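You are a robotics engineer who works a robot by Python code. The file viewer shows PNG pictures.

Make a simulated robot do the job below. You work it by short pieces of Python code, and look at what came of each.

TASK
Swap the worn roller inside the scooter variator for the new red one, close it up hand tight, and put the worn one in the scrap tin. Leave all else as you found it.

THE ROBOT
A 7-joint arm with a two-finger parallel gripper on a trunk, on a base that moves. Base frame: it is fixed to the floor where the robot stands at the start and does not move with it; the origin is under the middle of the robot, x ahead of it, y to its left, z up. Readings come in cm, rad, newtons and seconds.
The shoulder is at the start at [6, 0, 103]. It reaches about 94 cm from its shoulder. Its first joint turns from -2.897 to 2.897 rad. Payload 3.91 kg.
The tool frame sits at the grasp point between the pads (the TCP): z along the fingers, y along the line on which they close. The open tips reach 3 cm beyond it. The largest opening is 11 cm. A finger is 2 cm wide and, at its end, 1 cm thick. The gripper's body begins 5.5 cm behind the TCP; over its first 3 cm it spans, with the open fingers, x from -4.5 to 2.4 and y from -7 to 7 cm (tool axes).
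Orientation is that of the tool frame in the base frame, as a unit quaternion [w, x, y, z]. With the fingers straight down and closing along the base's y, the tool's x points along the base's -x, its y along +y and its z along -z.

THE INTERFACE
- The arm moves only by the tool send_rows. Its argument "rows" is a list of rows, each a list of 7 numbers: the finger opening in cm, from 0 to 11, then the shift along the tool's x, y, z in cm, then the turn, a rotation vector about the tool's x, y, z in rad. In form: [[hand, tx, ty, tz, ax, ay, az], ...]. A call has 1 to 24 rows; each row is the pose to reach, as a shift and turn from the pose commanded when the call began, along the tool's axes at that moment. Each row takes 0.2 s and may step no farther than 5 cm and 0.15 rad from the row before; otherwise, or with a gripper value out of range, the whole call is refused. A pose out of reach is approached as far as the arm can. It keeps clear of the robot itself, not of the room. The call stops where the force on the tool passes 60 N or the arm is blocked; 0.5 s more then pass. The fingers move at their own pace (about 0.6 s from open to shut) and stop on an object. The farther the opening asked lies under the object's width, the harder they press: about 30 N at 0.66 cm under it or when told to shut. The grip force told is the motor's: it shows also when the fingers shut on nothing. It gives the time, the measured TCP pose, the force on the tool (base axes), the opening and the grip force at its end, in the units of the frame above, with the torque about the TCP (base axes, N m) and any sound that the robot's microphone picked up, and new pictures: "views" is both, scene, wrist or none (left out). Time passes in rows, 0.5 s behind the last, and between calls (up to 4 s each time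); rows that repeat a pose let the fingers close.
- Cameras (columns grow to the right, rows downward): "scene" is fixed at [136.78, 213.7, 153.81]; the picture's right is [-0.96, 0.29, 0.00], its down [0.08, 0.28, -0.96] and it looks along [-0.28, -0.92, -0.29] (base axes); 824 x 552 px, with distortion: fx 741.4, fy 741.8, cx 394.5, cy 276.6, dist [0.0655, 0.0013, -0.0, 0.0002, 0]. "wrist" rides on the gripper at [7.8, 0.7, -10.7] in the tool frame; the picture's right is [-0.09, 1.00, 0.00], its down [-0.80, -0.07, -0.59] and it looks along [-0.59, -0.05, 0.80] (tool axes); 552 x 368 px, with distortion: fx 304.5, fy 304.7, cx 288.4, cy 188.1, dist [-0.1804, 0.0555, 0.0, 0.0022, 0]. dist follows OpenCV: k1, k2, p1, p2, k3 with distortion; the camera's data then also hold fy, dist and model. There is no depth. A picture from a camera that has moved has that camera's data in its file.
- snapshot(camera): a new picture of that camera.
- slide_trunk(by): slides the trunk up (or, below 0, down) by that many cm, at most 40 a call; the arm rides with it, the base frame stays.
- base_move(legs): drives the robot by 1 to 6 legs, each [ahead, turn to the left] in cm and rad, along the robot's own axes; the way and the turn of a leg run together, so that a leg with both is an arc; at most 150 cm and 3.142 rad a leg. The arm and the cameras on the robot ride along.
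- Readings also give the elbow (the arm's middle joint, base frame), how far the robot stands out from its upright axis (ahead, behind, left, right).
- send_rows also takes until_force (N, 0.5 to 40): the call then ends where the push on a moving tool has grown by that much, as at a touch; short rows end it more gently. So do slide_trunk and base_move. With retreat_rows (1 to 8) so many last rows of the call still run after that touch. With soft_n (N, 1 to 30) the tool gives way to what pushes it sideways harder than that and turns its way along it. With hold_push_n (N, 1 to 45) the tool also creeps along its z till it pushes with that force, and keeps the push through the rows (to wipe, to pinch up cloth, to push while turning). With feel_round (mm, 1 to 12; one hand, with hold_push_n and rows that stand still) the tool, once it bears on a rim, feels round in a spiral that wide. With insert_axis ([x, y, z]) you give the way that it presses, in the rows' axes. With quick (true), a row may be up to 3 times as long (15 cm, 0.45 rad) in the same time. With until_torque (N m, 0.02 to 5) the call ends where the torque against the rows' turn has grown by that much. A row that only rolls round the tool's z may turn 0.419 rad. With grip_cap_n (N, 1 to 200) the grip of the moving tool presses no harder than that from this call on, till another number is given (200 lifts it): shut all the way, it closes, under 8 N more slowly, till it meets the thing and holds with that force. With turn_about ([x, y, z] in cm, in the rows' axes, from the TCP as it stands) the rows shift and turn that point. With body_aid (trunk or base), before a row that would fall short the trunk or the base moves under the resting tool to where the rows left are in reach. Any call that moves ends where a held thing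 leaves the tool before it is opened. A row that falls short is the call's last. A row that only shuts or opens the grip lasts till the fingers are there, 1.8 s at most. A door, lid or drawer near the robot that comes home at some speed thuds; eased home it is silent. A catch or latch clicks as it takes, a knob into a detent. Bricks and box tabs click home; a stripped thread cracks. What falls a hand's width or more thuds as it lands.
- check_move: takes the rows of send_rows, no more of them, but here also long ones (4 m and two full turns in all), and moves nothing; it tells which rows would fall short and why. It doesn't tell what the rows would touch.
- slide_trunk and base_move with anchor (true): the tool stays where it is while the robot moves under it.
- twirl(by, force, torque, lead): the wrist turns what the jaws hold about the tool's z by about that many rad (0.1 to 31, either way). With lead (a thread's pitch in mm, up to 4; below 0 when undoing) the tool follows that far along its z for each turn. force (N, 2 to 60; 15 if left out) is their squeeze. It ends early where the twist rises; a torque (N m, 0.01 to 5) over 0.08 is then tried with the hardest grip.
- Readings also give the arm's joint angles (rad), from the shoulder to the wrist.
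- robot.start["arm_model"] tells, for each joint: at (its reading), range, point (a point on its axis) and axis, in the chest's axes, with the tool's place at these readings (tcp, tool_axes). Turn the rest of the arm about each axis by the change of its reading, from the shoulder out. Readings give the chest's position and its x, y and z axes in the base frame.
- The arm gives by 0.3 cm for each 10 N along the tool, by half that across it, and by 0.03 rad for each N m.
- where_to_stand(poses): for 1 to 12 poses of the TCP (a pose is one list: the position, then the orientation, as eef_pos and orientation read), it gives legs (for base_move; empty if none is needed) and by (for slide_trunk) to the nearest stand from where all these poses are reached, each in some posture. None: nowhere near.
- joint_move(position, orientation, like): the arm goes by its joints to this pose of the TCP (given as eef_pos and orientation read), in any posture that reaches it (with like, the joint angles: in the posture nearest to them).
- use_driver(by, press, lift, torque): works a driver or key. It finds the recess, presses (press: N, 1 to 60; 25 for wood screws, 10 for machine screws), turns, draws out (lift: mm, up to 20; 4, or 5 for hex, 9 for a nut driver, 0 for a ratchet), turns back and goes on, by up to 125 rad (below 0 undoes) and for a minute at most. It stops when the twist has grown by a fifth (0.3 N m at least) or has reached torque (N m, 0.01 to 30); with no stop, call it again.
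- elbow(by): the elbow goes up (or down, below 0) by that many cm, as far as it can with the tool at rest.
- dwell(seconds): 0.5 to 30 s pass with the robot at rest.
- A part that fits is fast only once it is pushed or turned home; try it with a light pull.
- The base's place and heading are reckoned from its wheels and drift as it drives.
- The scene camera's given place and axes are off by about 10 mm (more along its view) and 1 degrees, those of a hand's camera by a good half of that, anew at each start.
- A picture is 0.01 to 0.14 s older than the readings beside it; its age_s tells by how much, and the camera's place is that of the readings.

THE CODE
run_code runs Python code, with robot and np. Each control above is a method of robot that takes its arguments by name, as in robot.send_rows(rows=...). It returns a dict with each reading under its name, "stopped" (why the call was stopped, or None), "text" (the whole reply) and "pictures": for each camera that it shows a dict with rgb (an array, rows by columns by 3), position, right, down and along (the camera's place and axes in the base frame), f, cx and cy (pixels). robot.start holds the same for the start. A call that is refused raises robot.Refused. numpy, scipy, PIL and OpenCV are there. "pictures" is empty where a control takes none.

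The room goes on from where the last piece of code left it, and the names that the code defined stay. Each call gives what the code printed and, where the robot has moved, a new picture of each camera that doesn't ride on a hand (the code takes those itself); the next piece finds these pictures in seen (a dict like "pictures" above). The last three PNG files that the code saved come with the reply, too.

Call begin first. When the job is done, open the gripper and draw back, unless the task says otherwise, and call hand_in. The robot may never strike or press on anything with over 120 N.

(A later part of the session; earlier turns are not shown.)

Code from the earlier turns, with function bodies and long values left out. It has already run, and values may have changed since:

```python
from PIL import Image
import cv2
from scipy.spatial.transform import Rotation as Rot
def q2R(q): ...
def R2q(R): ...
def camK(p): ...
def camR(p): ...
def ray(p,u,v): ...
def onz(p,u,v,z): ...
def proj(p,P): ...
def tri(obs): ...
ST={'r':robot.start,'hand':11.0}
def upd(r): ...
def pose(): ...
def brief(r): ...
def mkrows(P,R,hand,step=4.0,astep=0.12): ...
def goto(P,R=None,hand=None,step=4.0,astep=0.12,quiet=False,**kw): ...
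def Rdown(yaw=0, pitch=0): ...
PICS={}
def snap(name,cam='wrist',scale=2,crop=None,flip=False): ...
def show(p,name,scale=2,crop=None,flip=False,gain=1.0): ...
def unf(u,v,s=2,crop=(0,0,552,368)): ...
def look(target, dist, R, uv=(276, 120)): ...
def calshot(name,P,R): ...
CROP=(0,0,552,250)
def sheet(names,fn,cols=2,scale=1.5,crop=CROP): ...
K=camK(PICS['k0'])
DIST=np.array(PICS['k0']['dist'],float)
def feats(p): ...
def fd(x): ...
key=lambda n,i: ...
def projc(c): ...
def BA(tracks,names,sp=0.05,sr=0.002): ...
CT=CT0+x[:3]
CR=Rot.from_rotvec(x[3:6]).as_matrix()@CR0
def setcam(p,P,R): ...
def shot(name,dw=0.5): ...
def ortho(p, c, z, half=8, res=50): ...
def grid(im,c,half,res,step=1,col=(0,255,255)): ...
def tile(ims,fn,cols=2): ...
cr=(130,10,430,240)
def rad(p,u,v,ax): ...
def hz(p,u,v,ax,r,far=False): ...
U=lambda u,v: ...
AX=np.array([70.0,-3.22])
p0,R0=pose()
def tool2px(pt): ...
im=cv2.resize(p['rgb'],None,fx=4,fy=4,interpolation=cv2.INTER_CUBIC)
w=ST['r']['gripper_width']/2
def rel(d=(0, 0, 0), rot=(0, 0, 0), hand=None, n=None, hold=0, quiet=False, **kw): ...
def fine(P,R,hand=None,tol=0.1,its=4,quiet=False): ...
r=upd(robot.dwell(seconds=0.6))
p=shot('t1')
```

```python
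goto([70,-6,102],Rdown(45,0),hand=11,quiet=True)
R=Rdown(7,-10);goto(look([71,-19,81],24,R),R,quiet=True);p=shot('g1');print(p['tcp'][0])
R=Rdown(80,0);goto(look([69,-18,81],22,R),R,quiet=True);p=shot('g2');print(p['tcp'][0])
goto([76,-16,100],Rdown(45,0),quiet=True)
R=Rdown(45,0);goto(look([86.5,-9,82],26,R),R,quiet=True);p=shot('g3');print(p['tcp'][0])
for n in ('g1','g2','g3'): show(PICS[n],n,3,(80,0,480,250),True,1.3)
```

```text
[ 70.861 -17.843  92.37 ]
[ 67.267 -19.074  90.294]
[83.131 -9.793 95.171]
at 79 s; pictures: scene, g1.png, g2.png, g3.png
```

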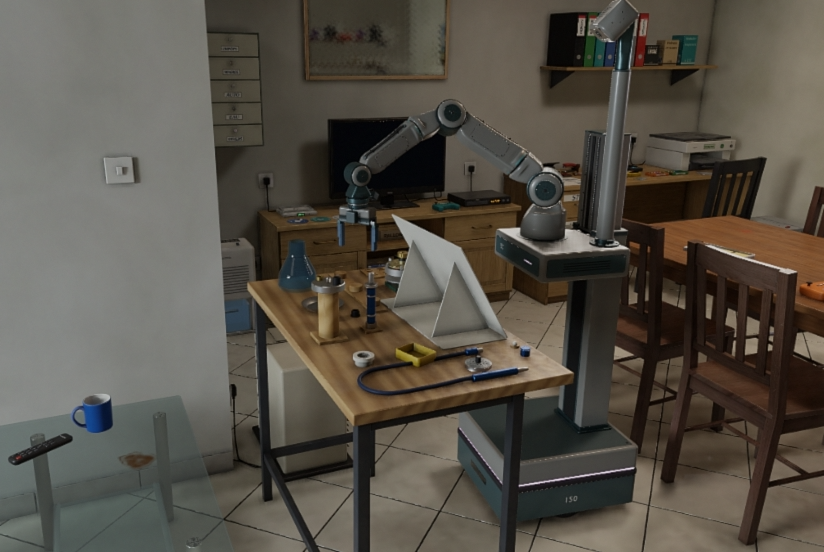

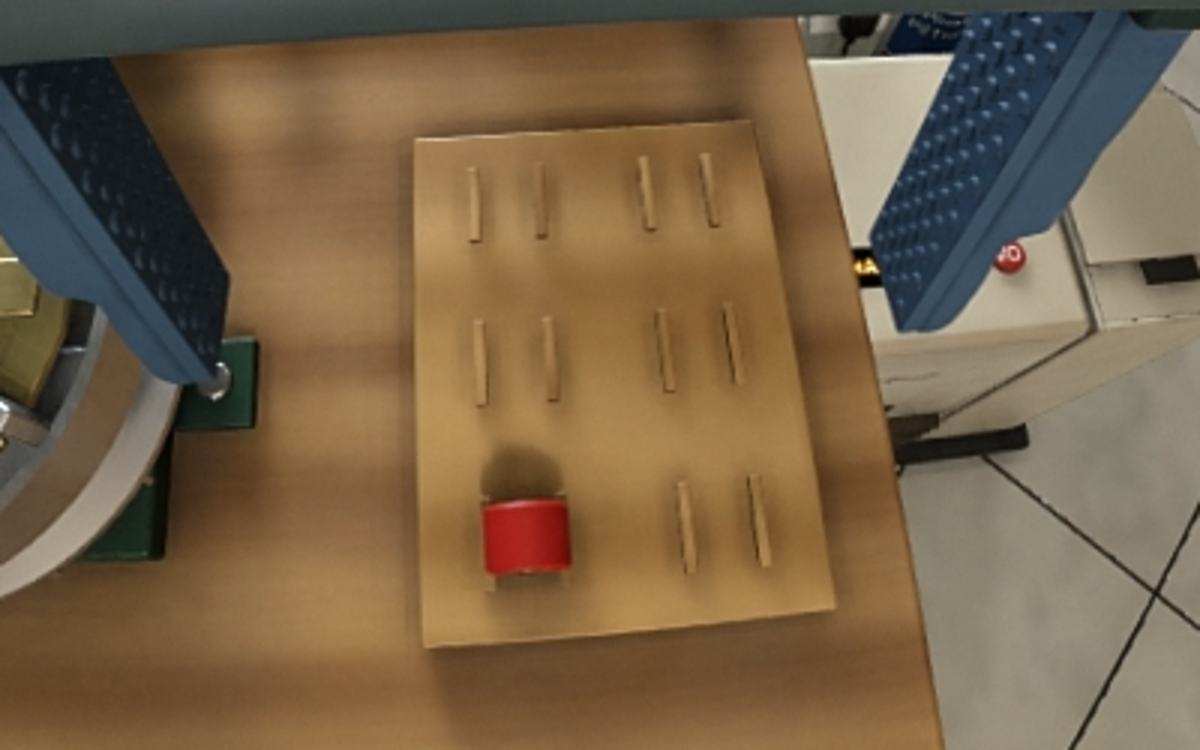

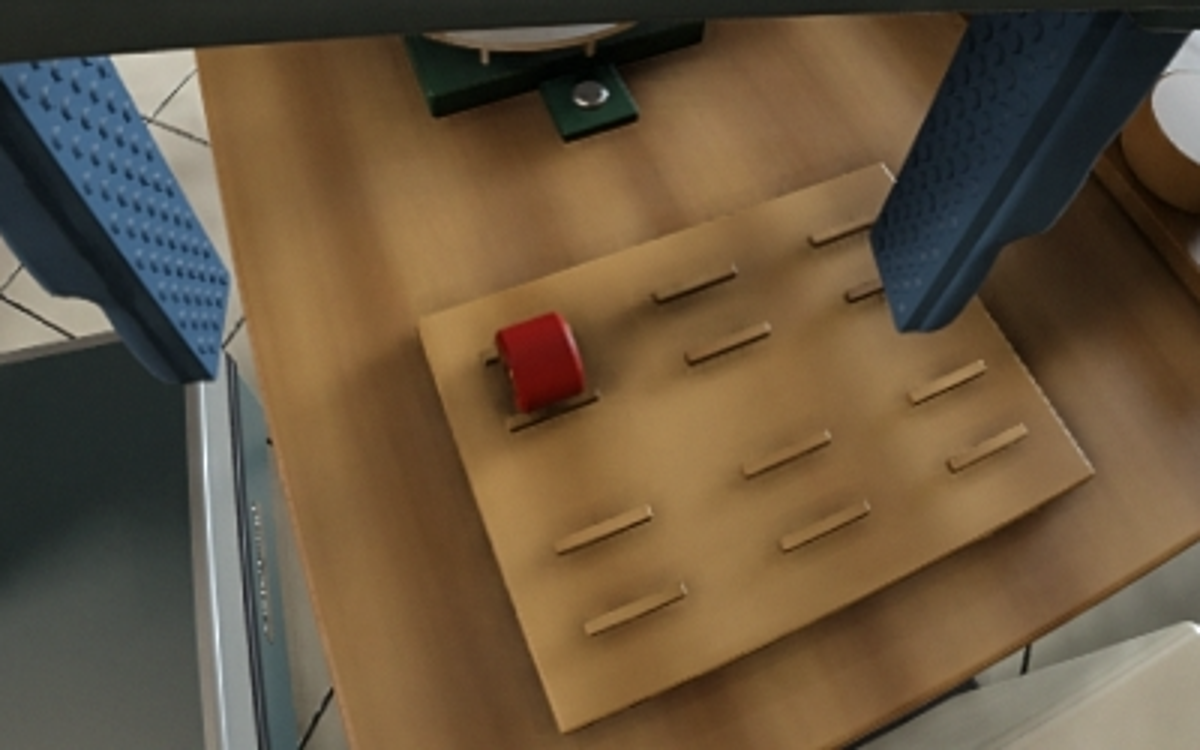

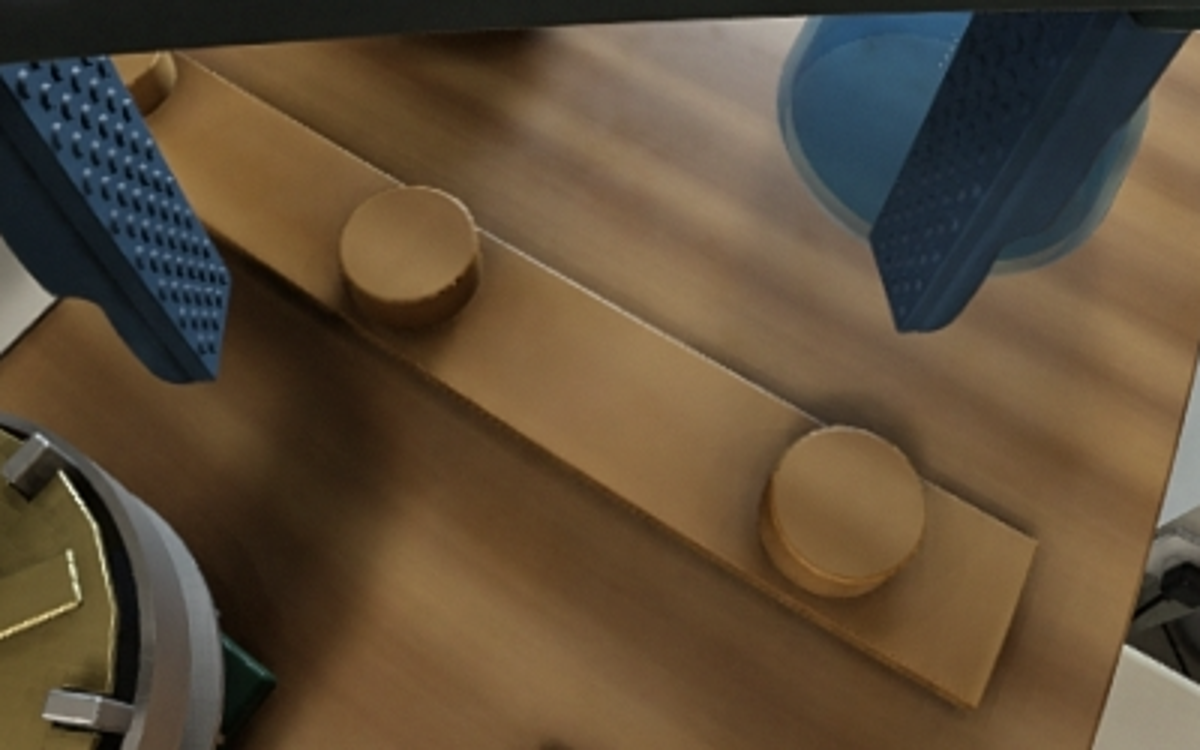

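```python
cr3=(80,0,480,250);U3=lambda u,v:unf(u,v,3,cr3)
g1,g2,g3=PICS['g1'],PICS['g2'],PICS['g3']
for a,b in [((415,140),(883,163)),((424,647),(419,322)),((835,608),(562,731)),((752,121),(1092,471)),((527,537),(540,362)),((690,571),(557,549)),((683,482),(651,511)),((765,566),(587,629)),((755,475),(686,588))]:
    print(tri([(g1,*U3(*a)),(g2,*U3(*b))]))
print(onz(g3,*U3(410,243),82.65),onz(g3,*U3(848,499),82.65))
c=[77,-9];tile([grid(ortho(PICS['k7'],c,80.6,19,22),c,19,22,2),grid(ortho(g3,[86,-8],82.65,10,42),[86,-8],10,42,1)],'o.png')
```

```text
(array([ 78.281, -13.374,  80.772]), [array([-0. ,  0.1]), array([ 0.1, -0. ])])
(array([ 64.654, -15.109,  80.734]), [array([-0. ,  0.5]), array([ 0.4, -0.1])])
(array([ 65.882, -25.023,  80.859]), [array([0. , 0.2]), array([ 0.3, -0.1])])
(array([ 79.284, -23.274,  81.1  ]), [array([ 0.1, -0.3]), array([-0.4,  0.1])])
(array([ 67.268, -17.433,  81.92 ]), [array([-0.,  0.]), array([ 0., -0.])])
(array([ 66.69 , -21.411,  80.923]), [array([ 0. , -0.1]), array([-0.1,  0. ])])
(array([ 68.835, -21.183,  81.189]), [array([-0. ,  0.2]), array([ 0.3, -0.1])])
(array([ 66.859, -23.231,  81.099]), [array([-0. ,  0.2]), array([ 0.3, -0.1])])
(array([ 69.056, -22.983,  81.269]), [array([-0. ,  0.3]), array([ 0.3, -0.1])])
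[85.862 -1.42  82.65 ] [ 87.704 -15.787  82.65 ]
at 79 s; pictures: o.png
```

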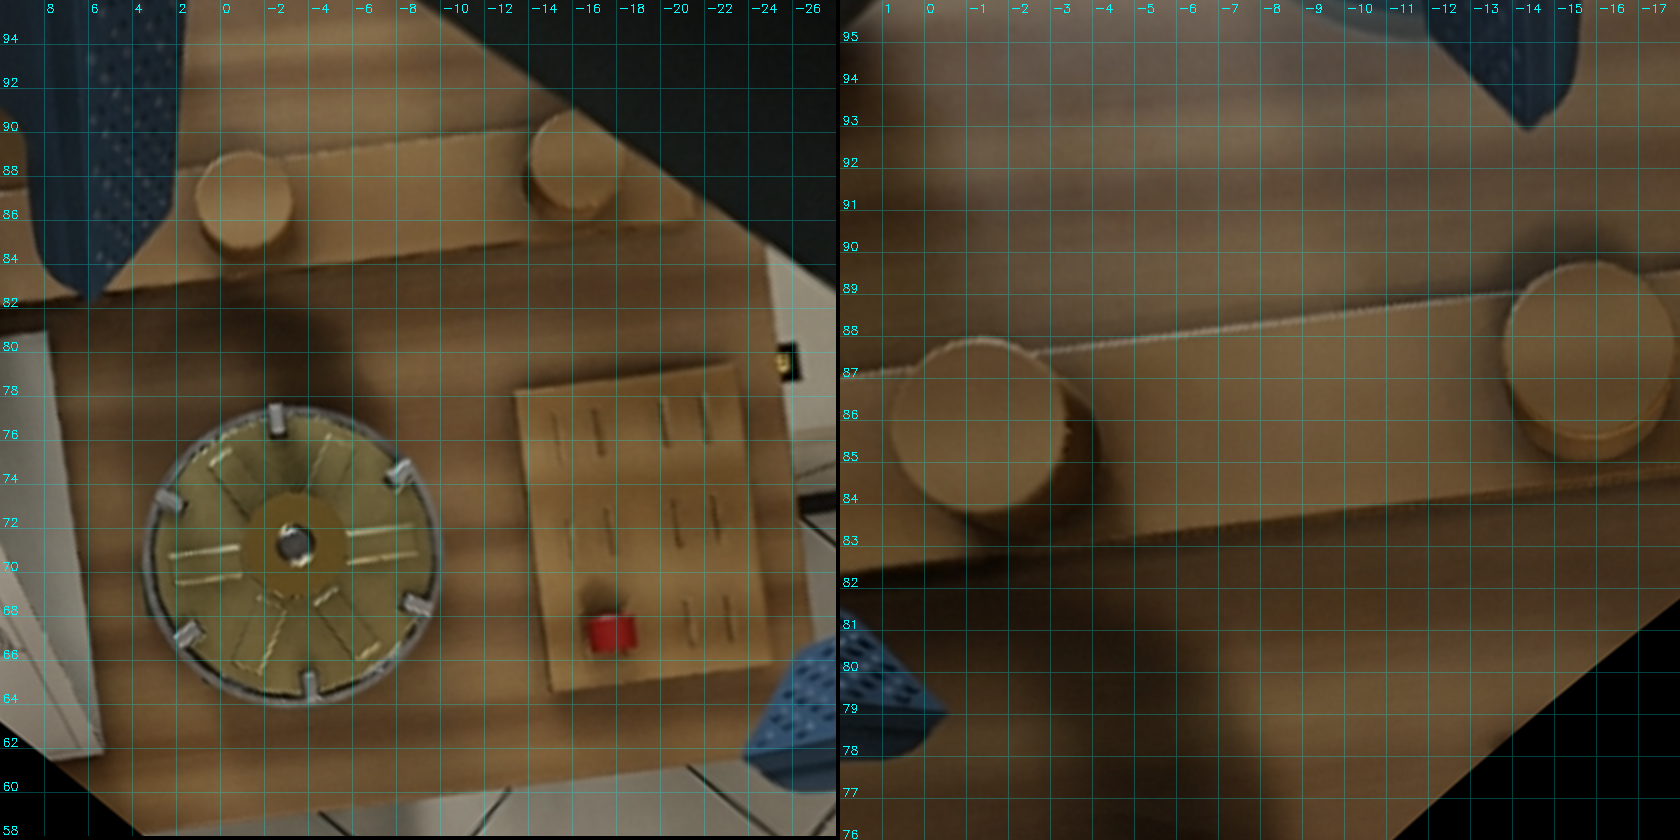

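```python
goto([76,-8,101],Rdown(20,0),hand=5.2,quiet=True)
fine(np.array([70,-3.22,97]),Rdown(0,0),hand=5.2)
fine(np.array([70,-3.22,93.3]),Rdown(0,0),hand=5.2)
def meanF(s=1.0):
    r=upd(robot.dwell(seconds=s))
    for l in r['text'].split('\n'):
        if l.startswith('mean force'): return np.array(eval(l.split(':')[1]))
    return np.array(r['ft_force'])
F0=meanF();print(F0)
p=shot('n2',0);show(p,'n2',4,(130,50,430,260),True,1.3)
r=rel(hand=0,hold=3,grip_cap_n=10)
print(meanF(),ST['r']['eef_pos'],ST['r']['gripper_width'],ST['r']['gripper_force'])
p=shot('n3',0);show(p,'n3',4,(130,50,430,260),True,1.3)
```

```text
t 82.7 pos [69.78, -3.19, 96.98] q [0.002, -0.004, 1.0, 0.001] F [0.0, 0.9, -0.2] T [0.07, 0.02, 0.02] w 5.21 gf 0.2 stop None
   > joints allow a turn about the tool's z of: [4.014, -3.84]
t 85.3 pos [70.17, -3.11, 93.36] q [-0.003, 0.001, 1.0, 0.002] F [0.4, -1.0, 1.2] T [0.01, 0.01, 0.0] w 5.21 gf 0.1 stop None
   > joints allow a turn about the tool's z of: [4.014, -3.84]
[ 0.12  0.07 -0.34]
t 88.6 pos [70.06, -3.2, 93.4] q [-0.002, 0.002, 1.0, 0.002] F [1.6, -2.9, -0.5] T [-0.01, -0.01, 0.0] w 3.54 gf 8.5 stop None
   > mean force: [0.73, -1.32, 0.15]
   > joints allow a turn about the tool's z of: [4.014, -3.84]
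[ 1.52 -3.21  0.4 ] [70.06, -3.2, 93.4] 3.54 8.9
at 90 s; pictures: scene, n2.png, n3.png
```

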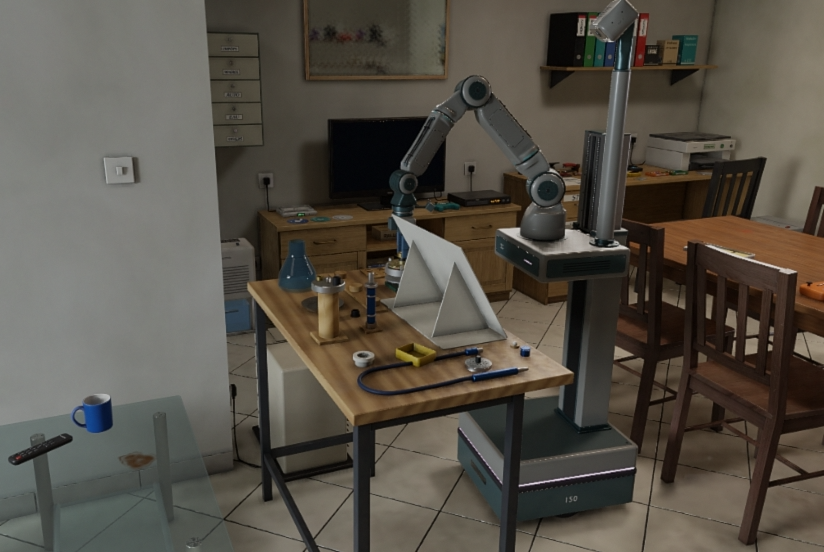

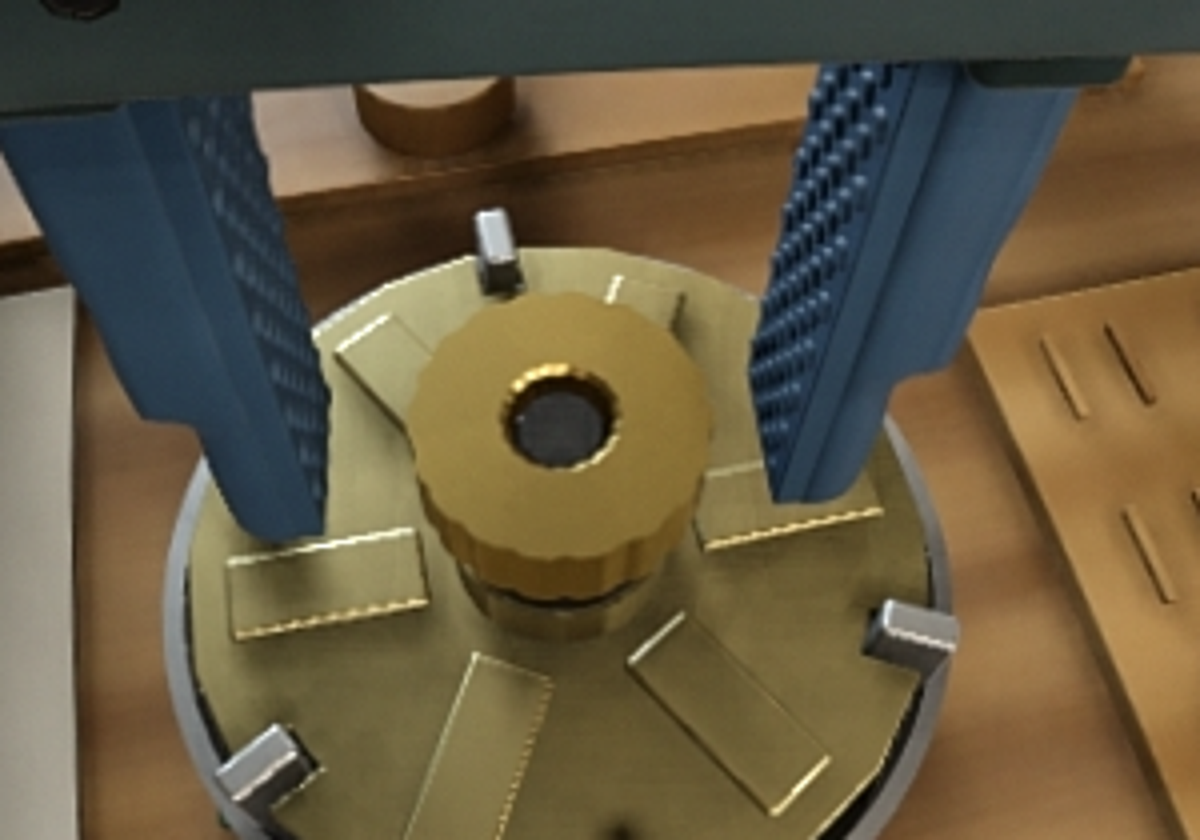

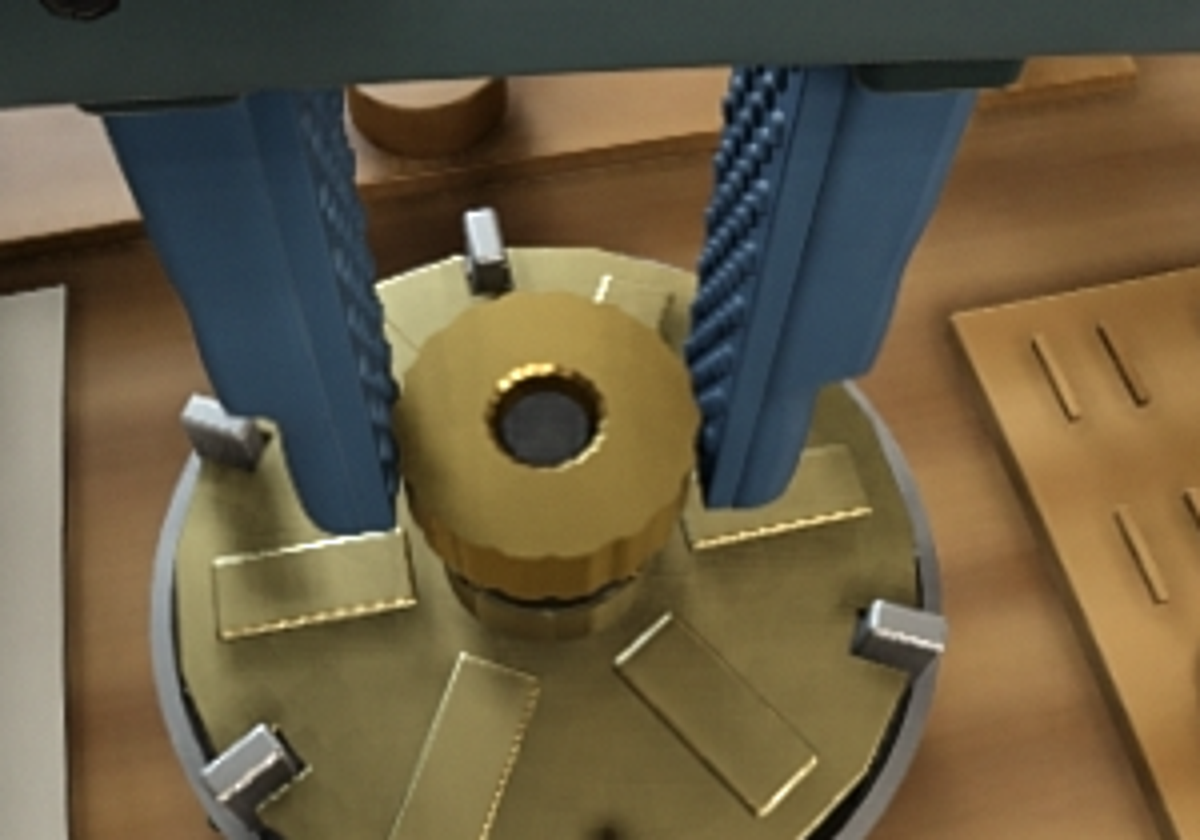

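```python
def px2tool(u,v,zt):
    n=cv2.undistortPointsIter(np.array([[[u,v]]],float),K,DIST,None,None,(3,100,1e-9))[0,0]
    d=CR@np.array([n[0],n[1],1.]);return CT+d*(zt-CT[2])/d[2]
c4=(130,50,430,260)
print('nut in tool',px2tool(*unf(547,415,4,c4),1.9), onz(PICS['n3'],*unf(547,415,4,c4),91.5), onz(PICS['n2'],*unf(561,415,4,c4),91.5))
rel([0,-0.12,0],hold=2);print(meanF())
rel(hand=4.8,hold=1,quiet=True)
r=rel(rot=[0,0,np.pi/2],n=6,hold=1)
p=shot('n4');show(p,'n4',4,c4,True,1.3)
r=rel(hand=0,hold=3)
print(meanF(),ST['r']['eef_pos'],ST['r']['gripper_width'],ST['r']['gripper_force'],ST['r']['joint angles'],ST['r']['elbow'])
p=shot('n5',0);show(p,'n5',4,c4,True,1.3)
```

```text
nut in tool [ 0.009 -0.082  1.9  ] [70.063 -3.354 91.5  ] [70.063 -3.301 91.5  ]
t 90.3 pos [70.06, -3.2, 93.4] q [-0.002, 0.002, 1.0, 0.002] F [1.8, -1.4, -0.6] T [-0.04, 0.02, -0.03] w 3.54 gf 8.5 stop None
   > mean force: [2.4, -1.25, 0.08]
   > joints allow a turn about the tool's z of: [4.014, -3.84]
[ 2.33 -1.22 -0.01]
t 93.8 pos [69.96, -3.29, 93.43] q [0.003, 0.708, -0.707, -0.001] F [-0.3, -0.1, 0.3] T [-0.01, 0.0, 0.01] w 4.82 gf 0.1 stop None
   > joints allow a turn about the tool's z of: [5.585, -2.269]
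t 96.2 pos [70.0, -3.34, 93.5] q [-0.003, -0.706, 0.708, 0.001] F [0.8, 0.7, 0.5] T [-0.03, 0.0, 0.03] w 3.52 gf 9.0 stop None
   > mean force: [-0.05, 0.06, 0.45]
   > joints allow a turn about the tool's z of: [5.585, -2.269]
[-0.24 -0.18  0.5 ] [70.0, -3.34, 93.5] 3.52 8.7 [0.653, 0.723, 0.757, 1.962, -0.73, 0.759, -1.028] [46.61, -14.28, 137.7]
at 97 s; pictures: scene, n4.png, n5.png
```

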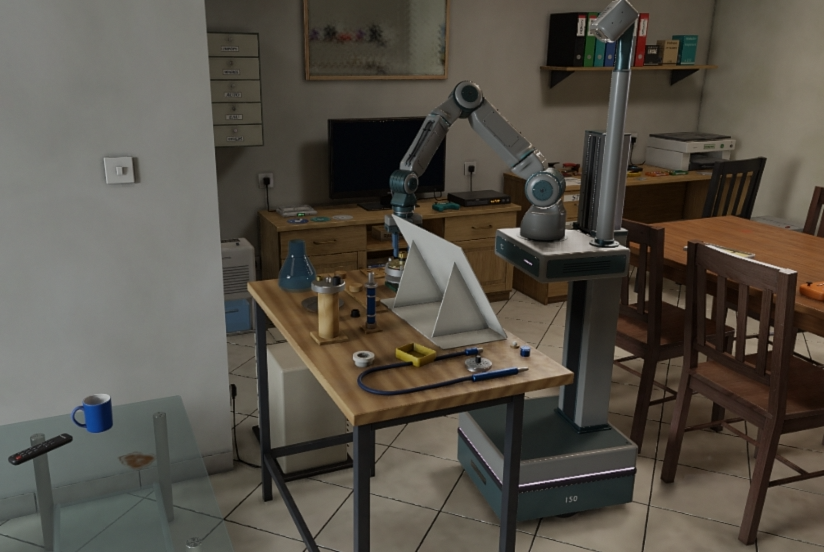

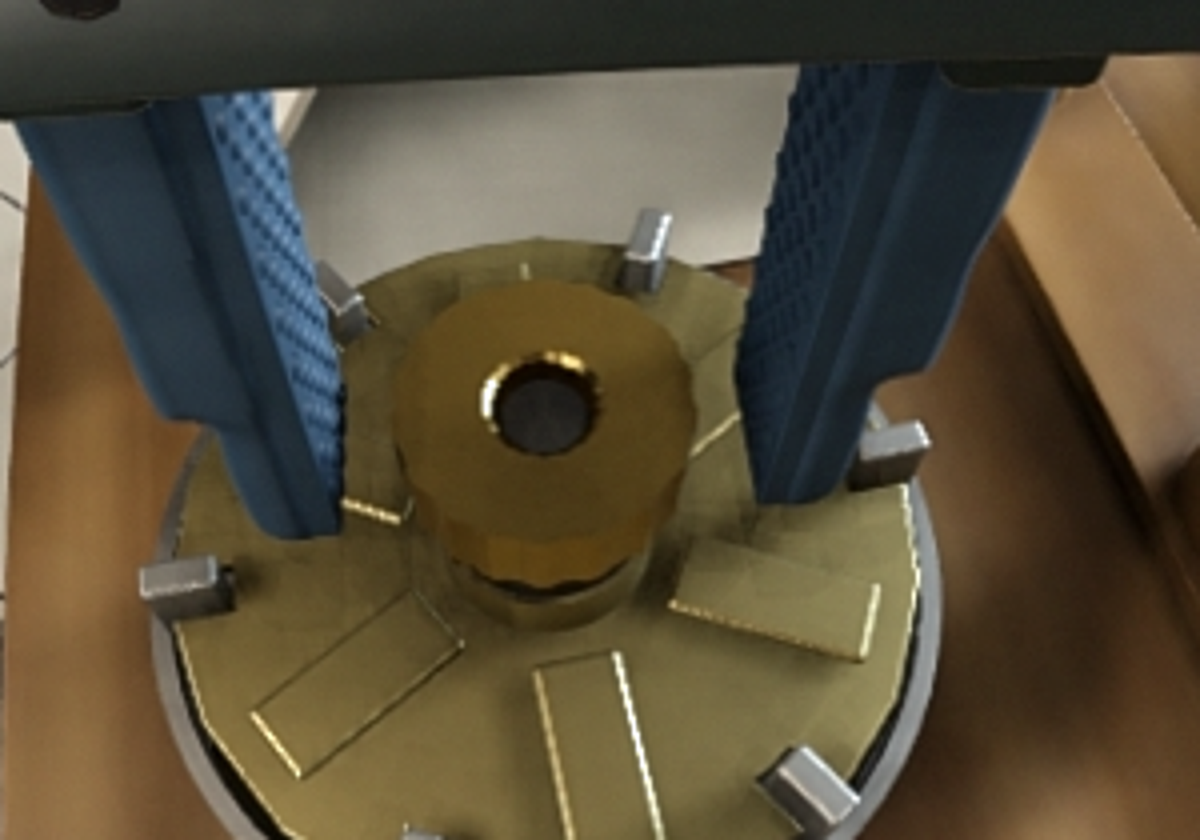

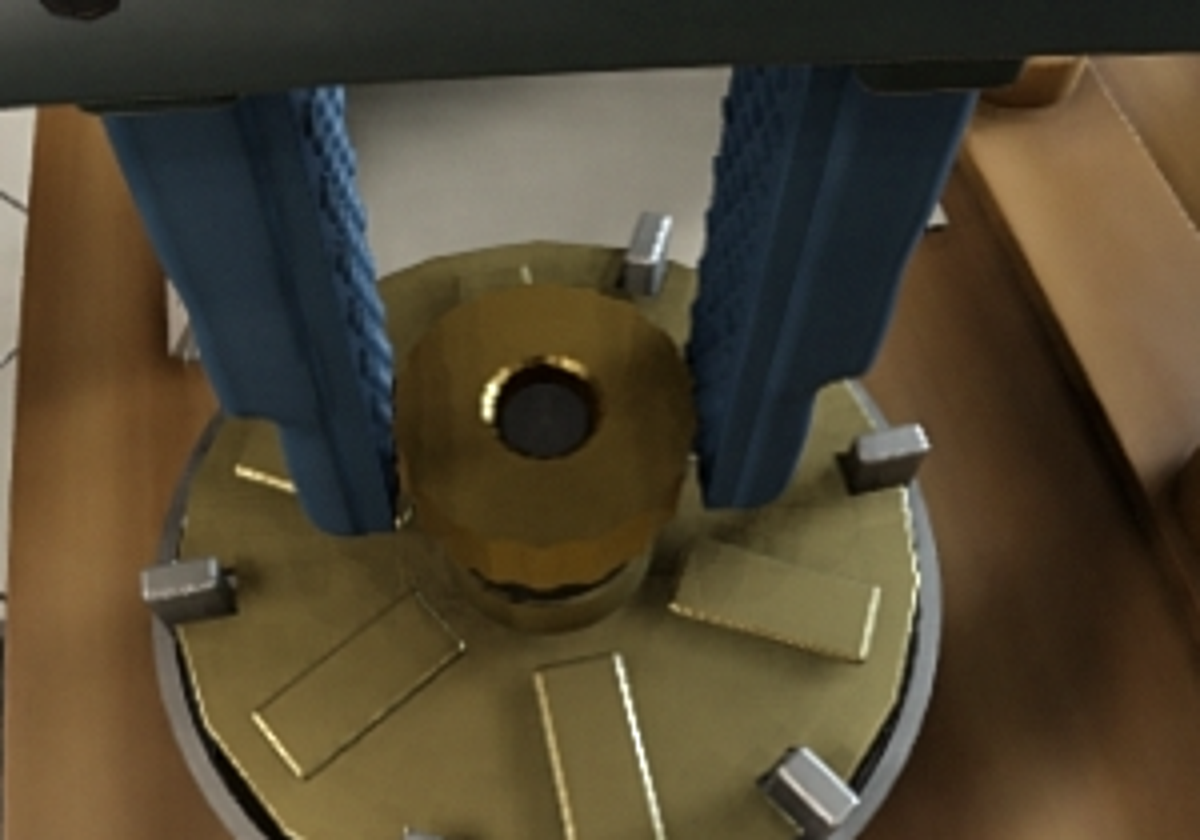

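```python
CT=CT+np.array([0,0.08,0])
AX=np.array([70.0,-3.31])
def yaw():
    R=pose()[1];return np.degrees(np.arctan2(-R[1,0],-R[0,0]))
def st(r=None,tag=''):
    r=r or ST['r'];print(tag,'pos',r['eef_pos'],'yaw %.1f'%yaw(),'F',r['ft_force'],'T',r['wrist_torque'],'w',r['gripper_width'],'gf',r['gripper_force'],r['stopped'] or '',[l for l in r['text'].split('\n') if 'sound' in l or 'heard' in l or 'micro' in l or 'reach' in l] or '')
def trows(rows,**kw):
    r=upd(robot.send_rows(rows=[[float(x) for x in row] for row in rows],**kw));ST['hand']=rows[-1][0];return r
def roll(a,dz=0,hand=None,step=0.3,hold=0,**kw):
    # a>0: counter-clockwise seen from above; dz>0: up
    if hand is None: hand=ST['hand']
    n=max(1,int(np.ceil(abs(a)/step)))
    rows=[[hand,0,0,-dz*i/n,0,0,-a*i/n] for i in range(1,n+1)];rows+=[rows[-1]]*hold
    return trows(rows,**kw)
def grip(w,hold=2,**kw): return trows([[w,0,0,0,0,0,0]]*hold,**kw)
grip(4.6);roll(-np.pi/2,dz=-0.15);st()
grip(0,3,grip_cap_n=40);st()
for i in range(8):
    roll(0.03,step=0.03);st()
```

```text
pos [70.05, -3.22, 93.21] yaw -0.5 F [-0.5, -0.3, -0.6] T [0.02, 0.02, 0.0] w 4.65 gf 0.0  
 pos [70.0, -3.38, 93.31] yaw -0.5 F [-0.5, -3.0, 0.6] T [-0.03, 0.0, 0.02] w 3.47 gf 30.1  
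 pos [70.0, -3.38, 93.31] yaw 0.9 F [1.5, -3.3, -0.5] T [-0.03, 0.03, -0.28] w 3.47 gf 30.5  
 pos [70.0, -3.38, 93.31] yaw 2.3 F [1.8, -3.1, 0.3] T [0.0, 0.05, -0.29] w 3.47 gf 30.5  
 pos [70.0, -3.38, 93.31] yaw 4.1 F [-1.3, -2.6, -0.2] T [-0.04, -0.03, -0.32] w 3.47 gf 30.1  
 pos [70.0, -3.38, 93.31] yaw 6.0 F [-0.1, -2.3, 0.1] T [0.02, 0.0, -0.3] w 3.47 gf 29.9  
 pos [70.0, -3.38, 93.31] yaw 7.8 F [-1.1, -2.9, 0.2] T [0.04, -0.01, -0.29] w 3.47 gf 30.1  
 pos [70.0, -3.37, 93.31] yaw 9.5 F [-0.5, -0.9, 1.4] T [-0.01, -0.02, -0.28] w 3.47 gf 29.6  
 pos [70.0, -3.37, 93.32] yaw 11.6 F [-0.5, -1.6, 0.1] T [-0.01, -0.03, -0.23] w 3.47 gf 29.8  
 pos [70.0, -3.37, 93.32] yaw 13.3 F [0.1, -1.2, 0.9] T [0.01, -0.01, -0.21] w 3.47 gf 30.5
at 104 s; pictures: scene
```

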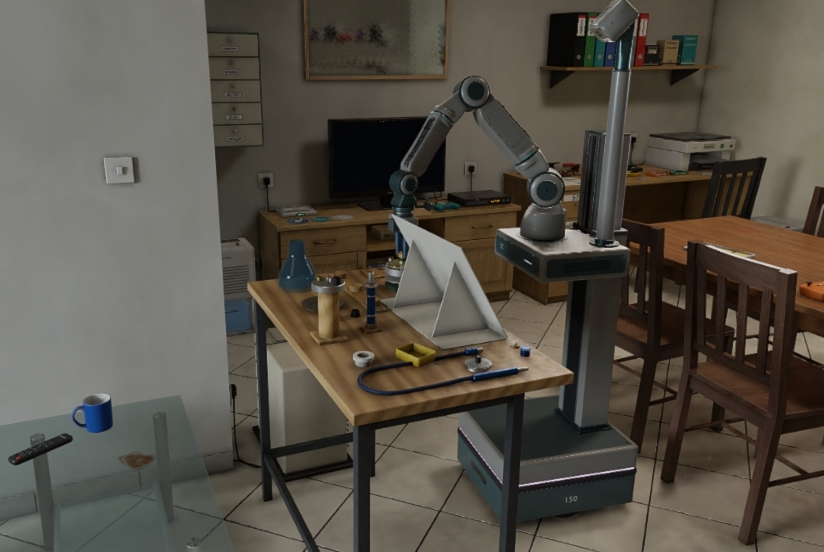

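```python
for i in range(10):
    a=0.1 if i<5 else 0.27
    roll(a,dz=0.15*a/6.283,step=0.14);st()
p=shot('n6');show(p,'n6',4,c4,True,1.3)
```

```text
pos [70.0, -3.36, 93.32] yaw 19.1 F [-0.5, -0.1, 0.4] T [-0.05, -0.03, -0.11] w 3.47 gf 30.1  
 pos [69.99, -3.37, 93.32] yaw 25.0 F [-0.1, 0.9, 0.4] T [-0.12, 0.0, -0.08] w 3.47 gf 30.1  
 pos [69.98, -3.36, 93.33] yaw 30.9 F [0.2, -1.0, 0.0] T [0.05, 0.0, -0.03] w 3.47 gf 30.1  
 pos [69.98, -3.35, 93.33] yaw 36.6 F [0.0, -0.3, -0.9] T [-0.02, 0.02, -0.07] w 3.47 gf 30.0  
 pos [69.98, -3.35, 93.33] yaw 42.3 F [-2.7, -1.3, 0.7] T [0.03, -0.06, -0.03] w 3.47 gf 29.9  
 pos [69.96, -3.34, 93.34] yaw 57.5 F [-1.3, -1.4, 3.9] T [0.02, 0.04, -0.03] w 3.47 gf 30.7  
 pos [69.96, -3.33, 93.34] yaw 73.3 F [-3.5, -0.2, 0.6] T [0.03, 0.06, -0.02] w 3.47 gf 29.9  
 pos [70.04, -3.15, 93.34] yaw 88.7 F [-3.1, -1.8, 0.7] T [-0.02, -0.04, -0.01] w 3.47 gf 29.8  
 pos [70.03, -3.15, 93.35] yaw 104.3 F [-3.6, 0.1, 3.2] T [-0.08, 0.05, -0.06] w 3.47 gf 30.2  
 pos [70.01, -3.16, 93.36] yaw 119.7 F [-2.2, 0.8, 1.7] T [-0.01, -0.02, -0.03] w 3.47 gf 30.2
at 111 s; pictures: scene, n6.png
```

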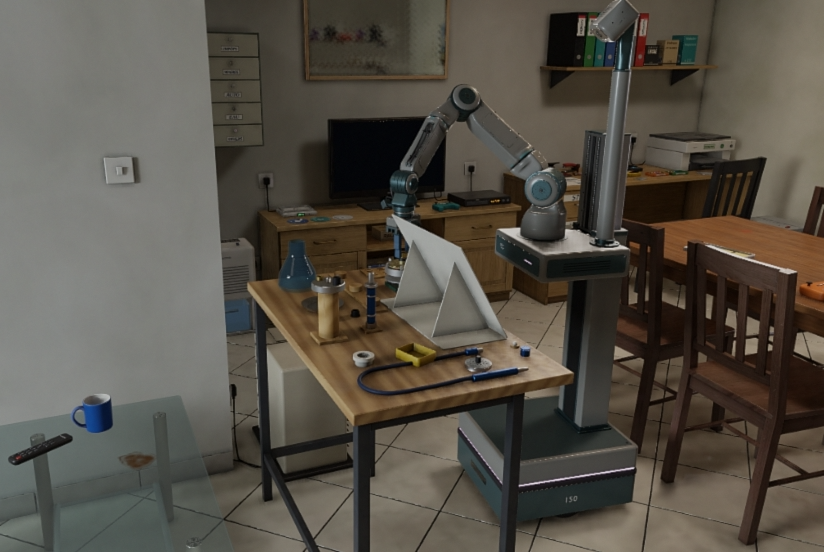

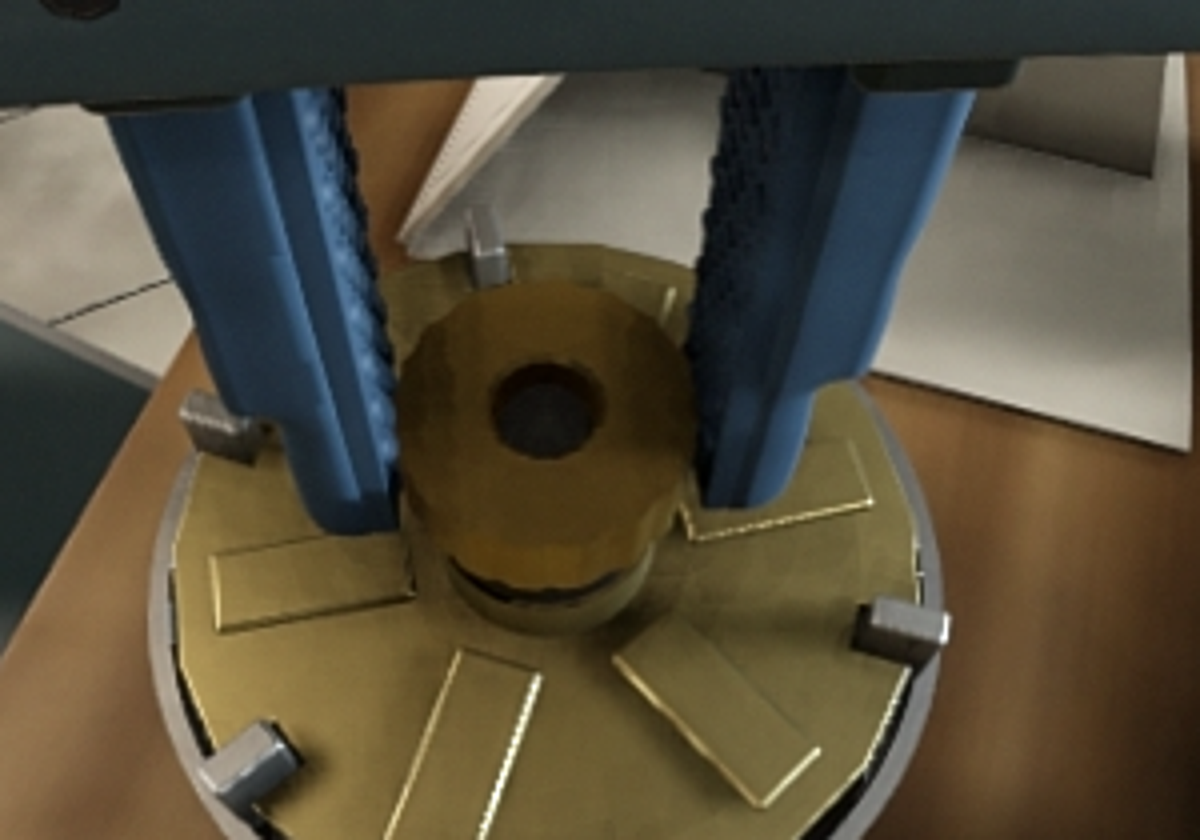

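```python
TOT=120.0
STK=np.radians(120)
def mF(r):
    for l in r['text'].split('\n'):
        if l.startswith('mean force'): return np.array(eval(l.split(':')[1]))
    return np.array(r['ft_force'])
def unstroke(pitch=0.15):
    global TOT
    grip(4.5,2);roll(-STK,step=0.35,hold=1)
    r=grip(0,3,grip_cap_n=20);z0=r['eef_pos'][2]
    r=roll(STK,dz=pitch/3,step=0.25,hold=4);TOT+=120;F=mF(r);z1=r['eef_pos'][2]
    st(tag='%d'%TOT)
    r=trows([[0,0,0,-0.2,0,0,0]]*5);F2=mF(r)
    print('     F',F,'pull',F2,'z',z0,z1,r['eef_pos'][2])
    if F2[2]>-1.5: return True
    trows([[0,0,0,0.2,0,0,0]]*1)
    return False
for i in range(5):
    if unstroke(): print('off?');break
p=shot('n7');show(p,'n7',4,c4,True,1.3)
```

```text
240 pos [69.95, -3.28, 93.18] yaw 119.7 F [-1.2, 0.0, -1.0] T [-0.01, 0.02, 0.01] w 3.51 gf 17.6  
     F [-0.9   0.09 -1.75] pull [-1.05  0.15 -7.78] z 93.23 93.18 93.18
360 pos [70.06, -3.28, 93.35] yaw 119.8 F [0.7, -0.7, 1.3] T [-0.02, 0.01, 0.03] w 3.48 gf 17.6  
     F [-0.42  0.24  0.62] pull [-0.67  0.05 -5.18] z 93.29 93.35 93.35
480 pos [69.93, -3.28, 93.24] yaw 119.9 F [-4.0, 1.4, 0.5] T [0.01, 0.0, -0.03] w 3.51 gf 17.5  
     F [-2.42  1.11 -0.19] pull [-1.1   0.85 -8.56] z 93.34 93.24 93.24
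600 pos [70.04, -3.25, 93.44] yaw 120.0 F [-2.7, 2.1, -0.3] T [0.0, 0.03, -0.04] w 3.51 gf 17.3  
     F [-2.26  2.16  0.26] pull [-2.12  2.45 -5.23] z 93.4 93.44 93.44
720 pos [69.94, -3.32, 93.59] yaw 119.7 F [-1.1, -0.5, 3.4] T [-0.01, -0.03, -0.02] w 3.49 gf 17.9  
     F [-1.44 -0.23  2.62] pull [-2.68  0.69 -2.31] z 93.45 93.59 93.59
at 154 s; pictures: scene, n7.png
```

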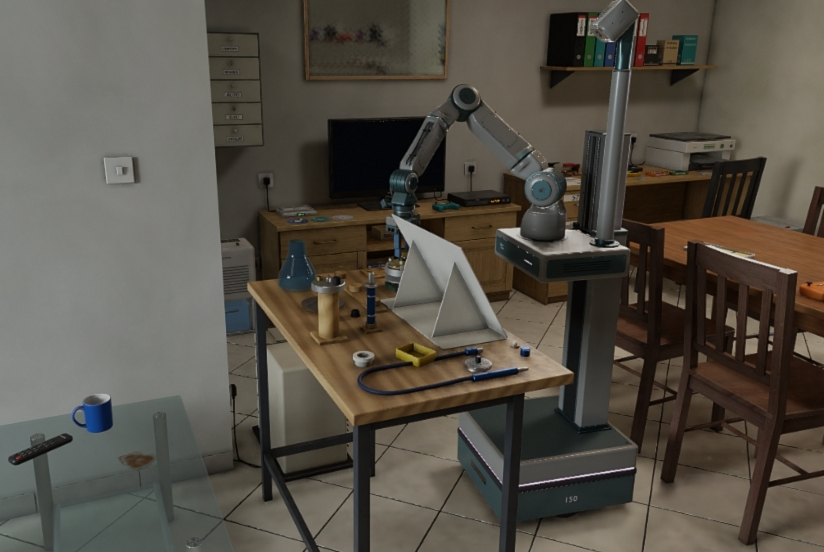

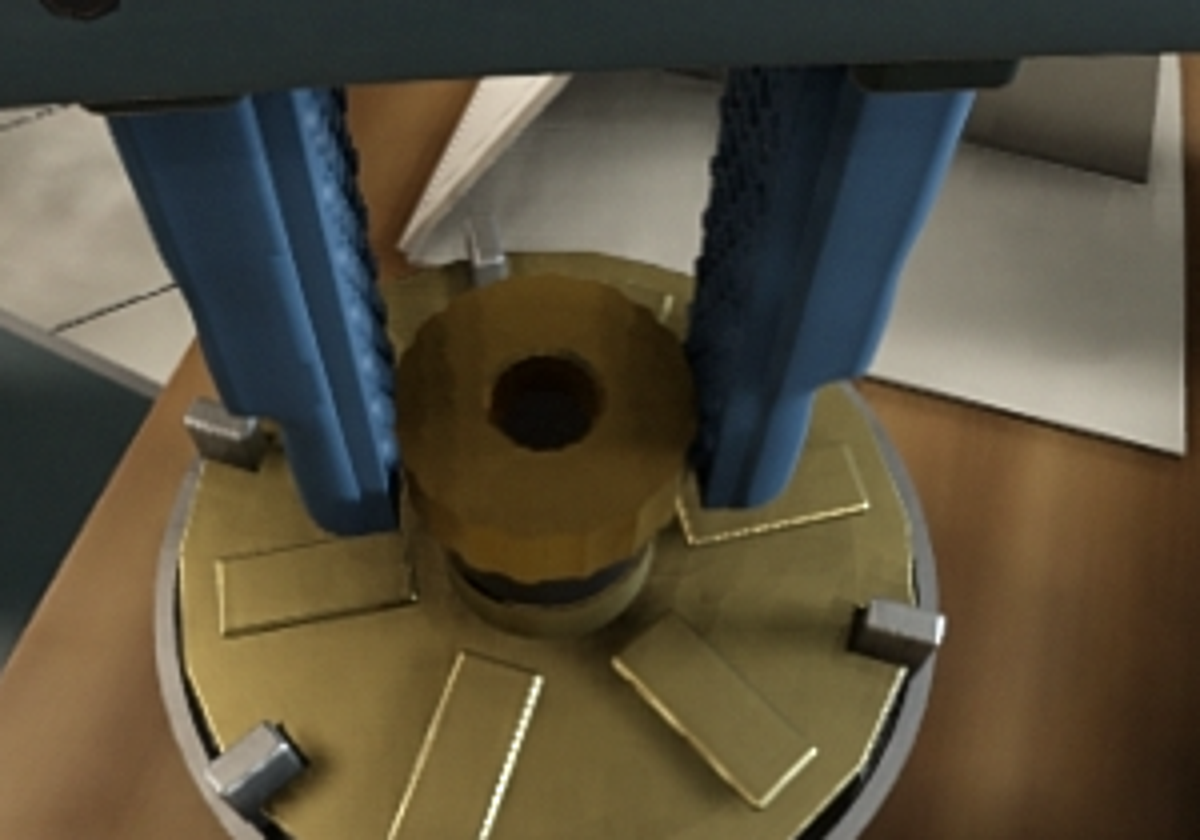

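```python
def unstroke(pitch=0.22):
    global TOT
    grip(4.5,2);roll(-STK,step=0.35,hold=1)
    r=grip(0,3,grip_cap_n=20);z0=r['eef_pos'][2]
    r=roll(STK,dz=pitch/3,step=0.25,hold=4);TOT+=120;F=mF(r);z1=r['eef_pos'][2]
    st(tag='%d'%TOT)
    r=trows([[0,0,0,-0.28,0,0,0]]*5);F2=mF(r)
    print('     F',F,'pull',F2,'z',z0,z1,r['eef_pos'][2])
    if F2[2]>-2.5: return True
    trows([[0,0,0,0.28,0,0,0]]*1)
    return False
trows([[0,0,0,-0.1,0,0,0]])
for i in range(6):
    if unstroke(): print('off?');break
p=shot('n8');show(p,'n8',4,c4,True,1.3)
```

```text
840 pos [70.06, -3.23, 93.71] yaw 120.0 F [-3.0, 2.5, 0.6] T [0.1, 0.06, -0.03] w 3.48 gf 17.6  
     F [-3.07  2.95  0.38] pull [-2.16  1.75 -5.  ] z 93.71 93.71 93.71
960 pos [69.92, -3.19, 93.71] yaw 119.8 F [-3.5, 3.8, 0.3] T [0.05, 0.08, -0.05] w 3.45 gf 17.6  
     F [-2.97  3.55 -0.56] pull [-0.22  3.23 -5.19] z 93.68 93.71 93.72
1080 pos [69.98, -3.31, 93.77] yaw 120.0 F [-2.6, 3.2, -0.1] T [0.0, 0.06, -0.05] w 3.44 gf 17.8  
     F [-2.6   3.9   0.22] pull [-2.01  3.88 -7.78] z 93.78 93.77 93.78
1200 pos [69.96, -3.35, 93.92] yaw 119.7 F [-1.3, 0.8, -3.6] T [0.01, -0.02, 0.04] w 3.46 gf 17.6  
     F [-1.18  0.94 -3.06] pull [-1.78  0.41 -9.34] z 93.76 93.92 93.92
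1320 pos [69.94, -3.27, 93.96] yaw 119.9 F [-1.9, 0.7, -2.4] T [0.03, 0.04, 0.06] w 3.47 gf 17.9  
     F [-1.44  0.36 -2.63] pull [ -1.19   0.12 -10.91] z 93.81 93.96 93.96
1440 pos [69.86, -3.22, 94.12] yaw 120.0 F [-2.3, 1.0, 2.6] T [0.02, 0.02, -0.01] w 3.44 gf 17.9  
     F [-2.61  0.65  2.69] pull [-2.6   1.05 -1.2 ] z 93.94 94.12 94.14
off?
at 204 s; pictures: scene, n8.png
```

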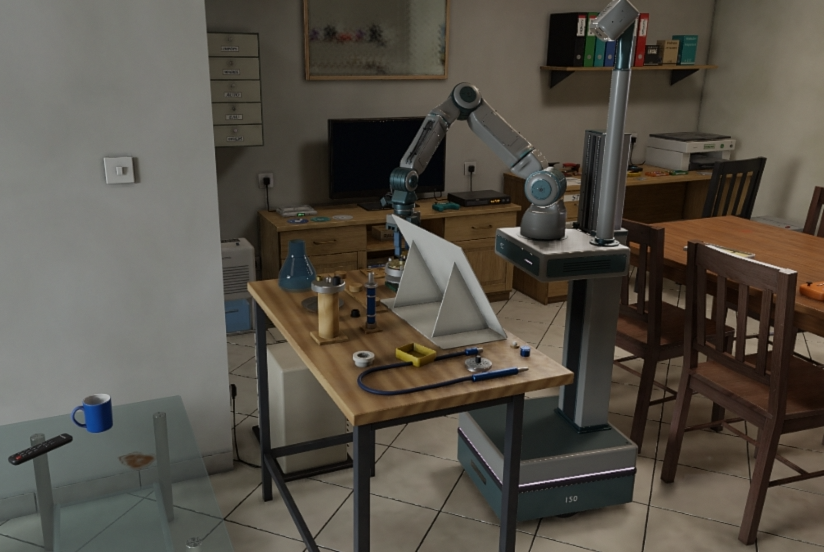

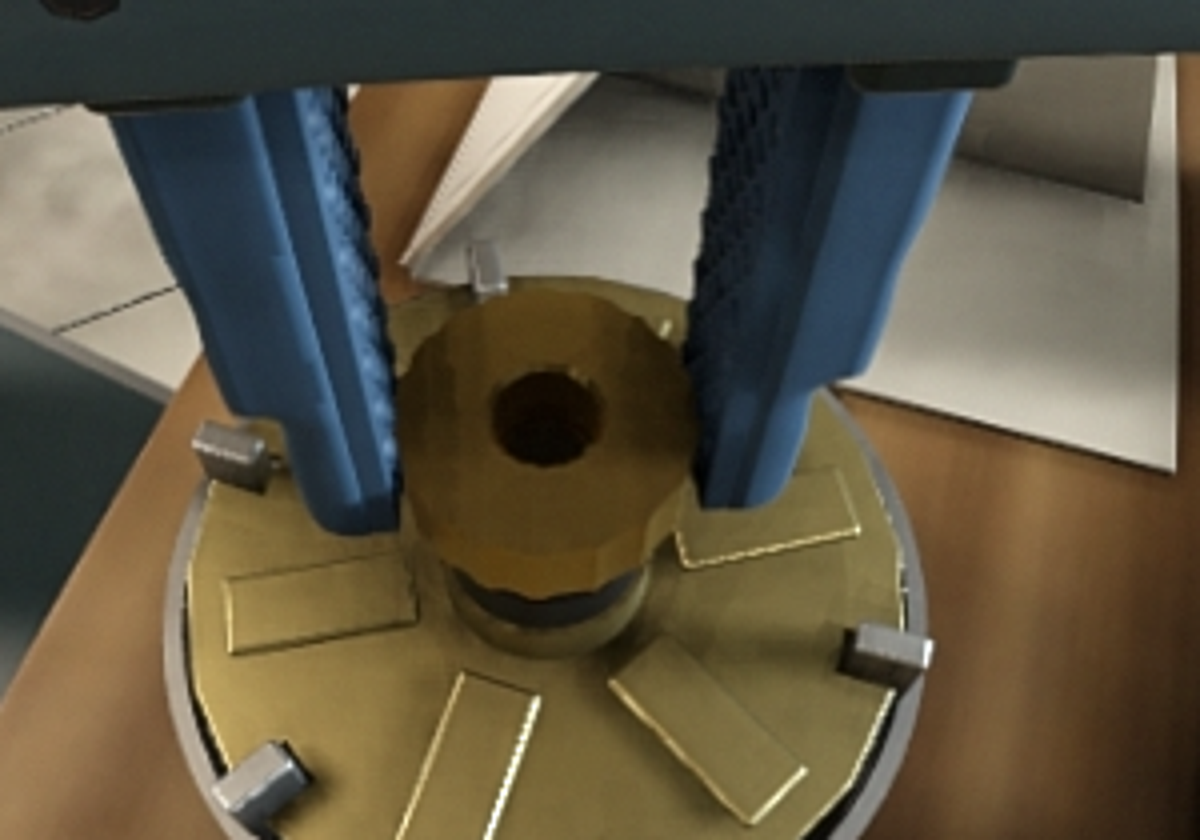

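```python
r=trows([[0,0,0,-0.2,0,0,0]]*5);print(mF(r));st()
```

```text
[-2.24  0.92 -1.8 ]
 pos [69.99, -3.22, 94.56] yaw 119.6 F [-2.8, 1.6, -1.6] T [0.04, 0.02, 0.01] w 3.44 gf 17.9
at 205 s; pictures: scene
```

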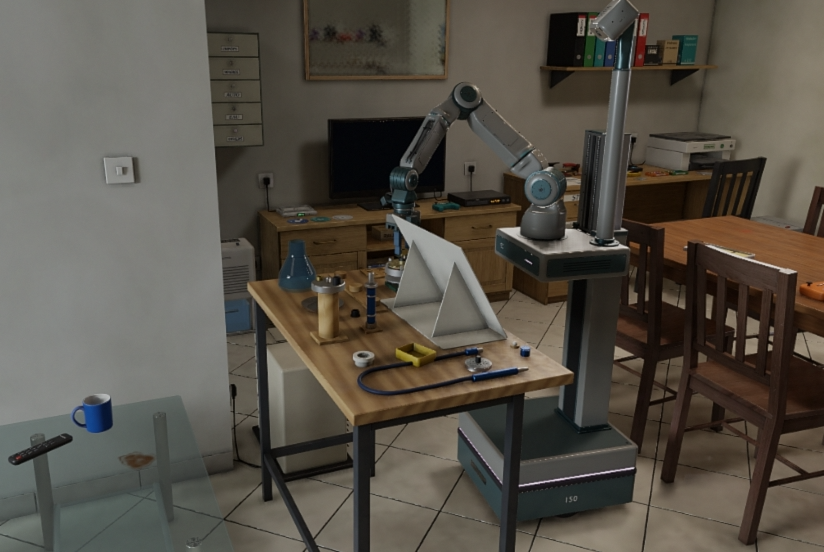

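```python
for i in range(3):
    r=trows([[0,0,0,-0.1*k,0,0,0] for k in (1,2,3)]+[[0,0,0,-0.3,0,0,0]]*3,until_force=6);print(mF(r));st()
rel([0,0,3]);p=shot('n9');show(p,'n9',4,(130,10,430,260),True,1.5);print(meanF())
```

```text
[ 0.22  0.16 -0.56]
 pos [70.01, -3.26, 94.71] yaw 119.6 F [-1.2, -0.6, -0.9] T [-0.02, 0.0, -0.04] w 3.44 gf 17.8  
[-0.17  0.21 -0.91]
 pos [70.02, -3.25, 95.17] yaw 119.6 F [-0.2, -0.4, -1.1] T [0.0, 0.0, -0.01] w 3.44 gf 18.1  
[ 0.22  0.13 -0.54]
 pos [69.87, -3.35, 95.4] yaw 119.6 F [-0.6, 0.6, -1.3] T [-0.01, 0.02, 0.0] w 3.44 gf 17.8  
t 210.4 pos [69.81, -3.19, 98.43] q [0.002, 0.865, -0.503, 0.0] F [0.0, -0.1, -1.7] T [0.01, -0.01, -0.02] w 3.44 gf 17.4 stop None
   > joints allow a turn about the tool's z of: [6.109, -1.745]
[-0.17  0.11 -0.85]
at 212 s; pictures: scene, n9.png
```

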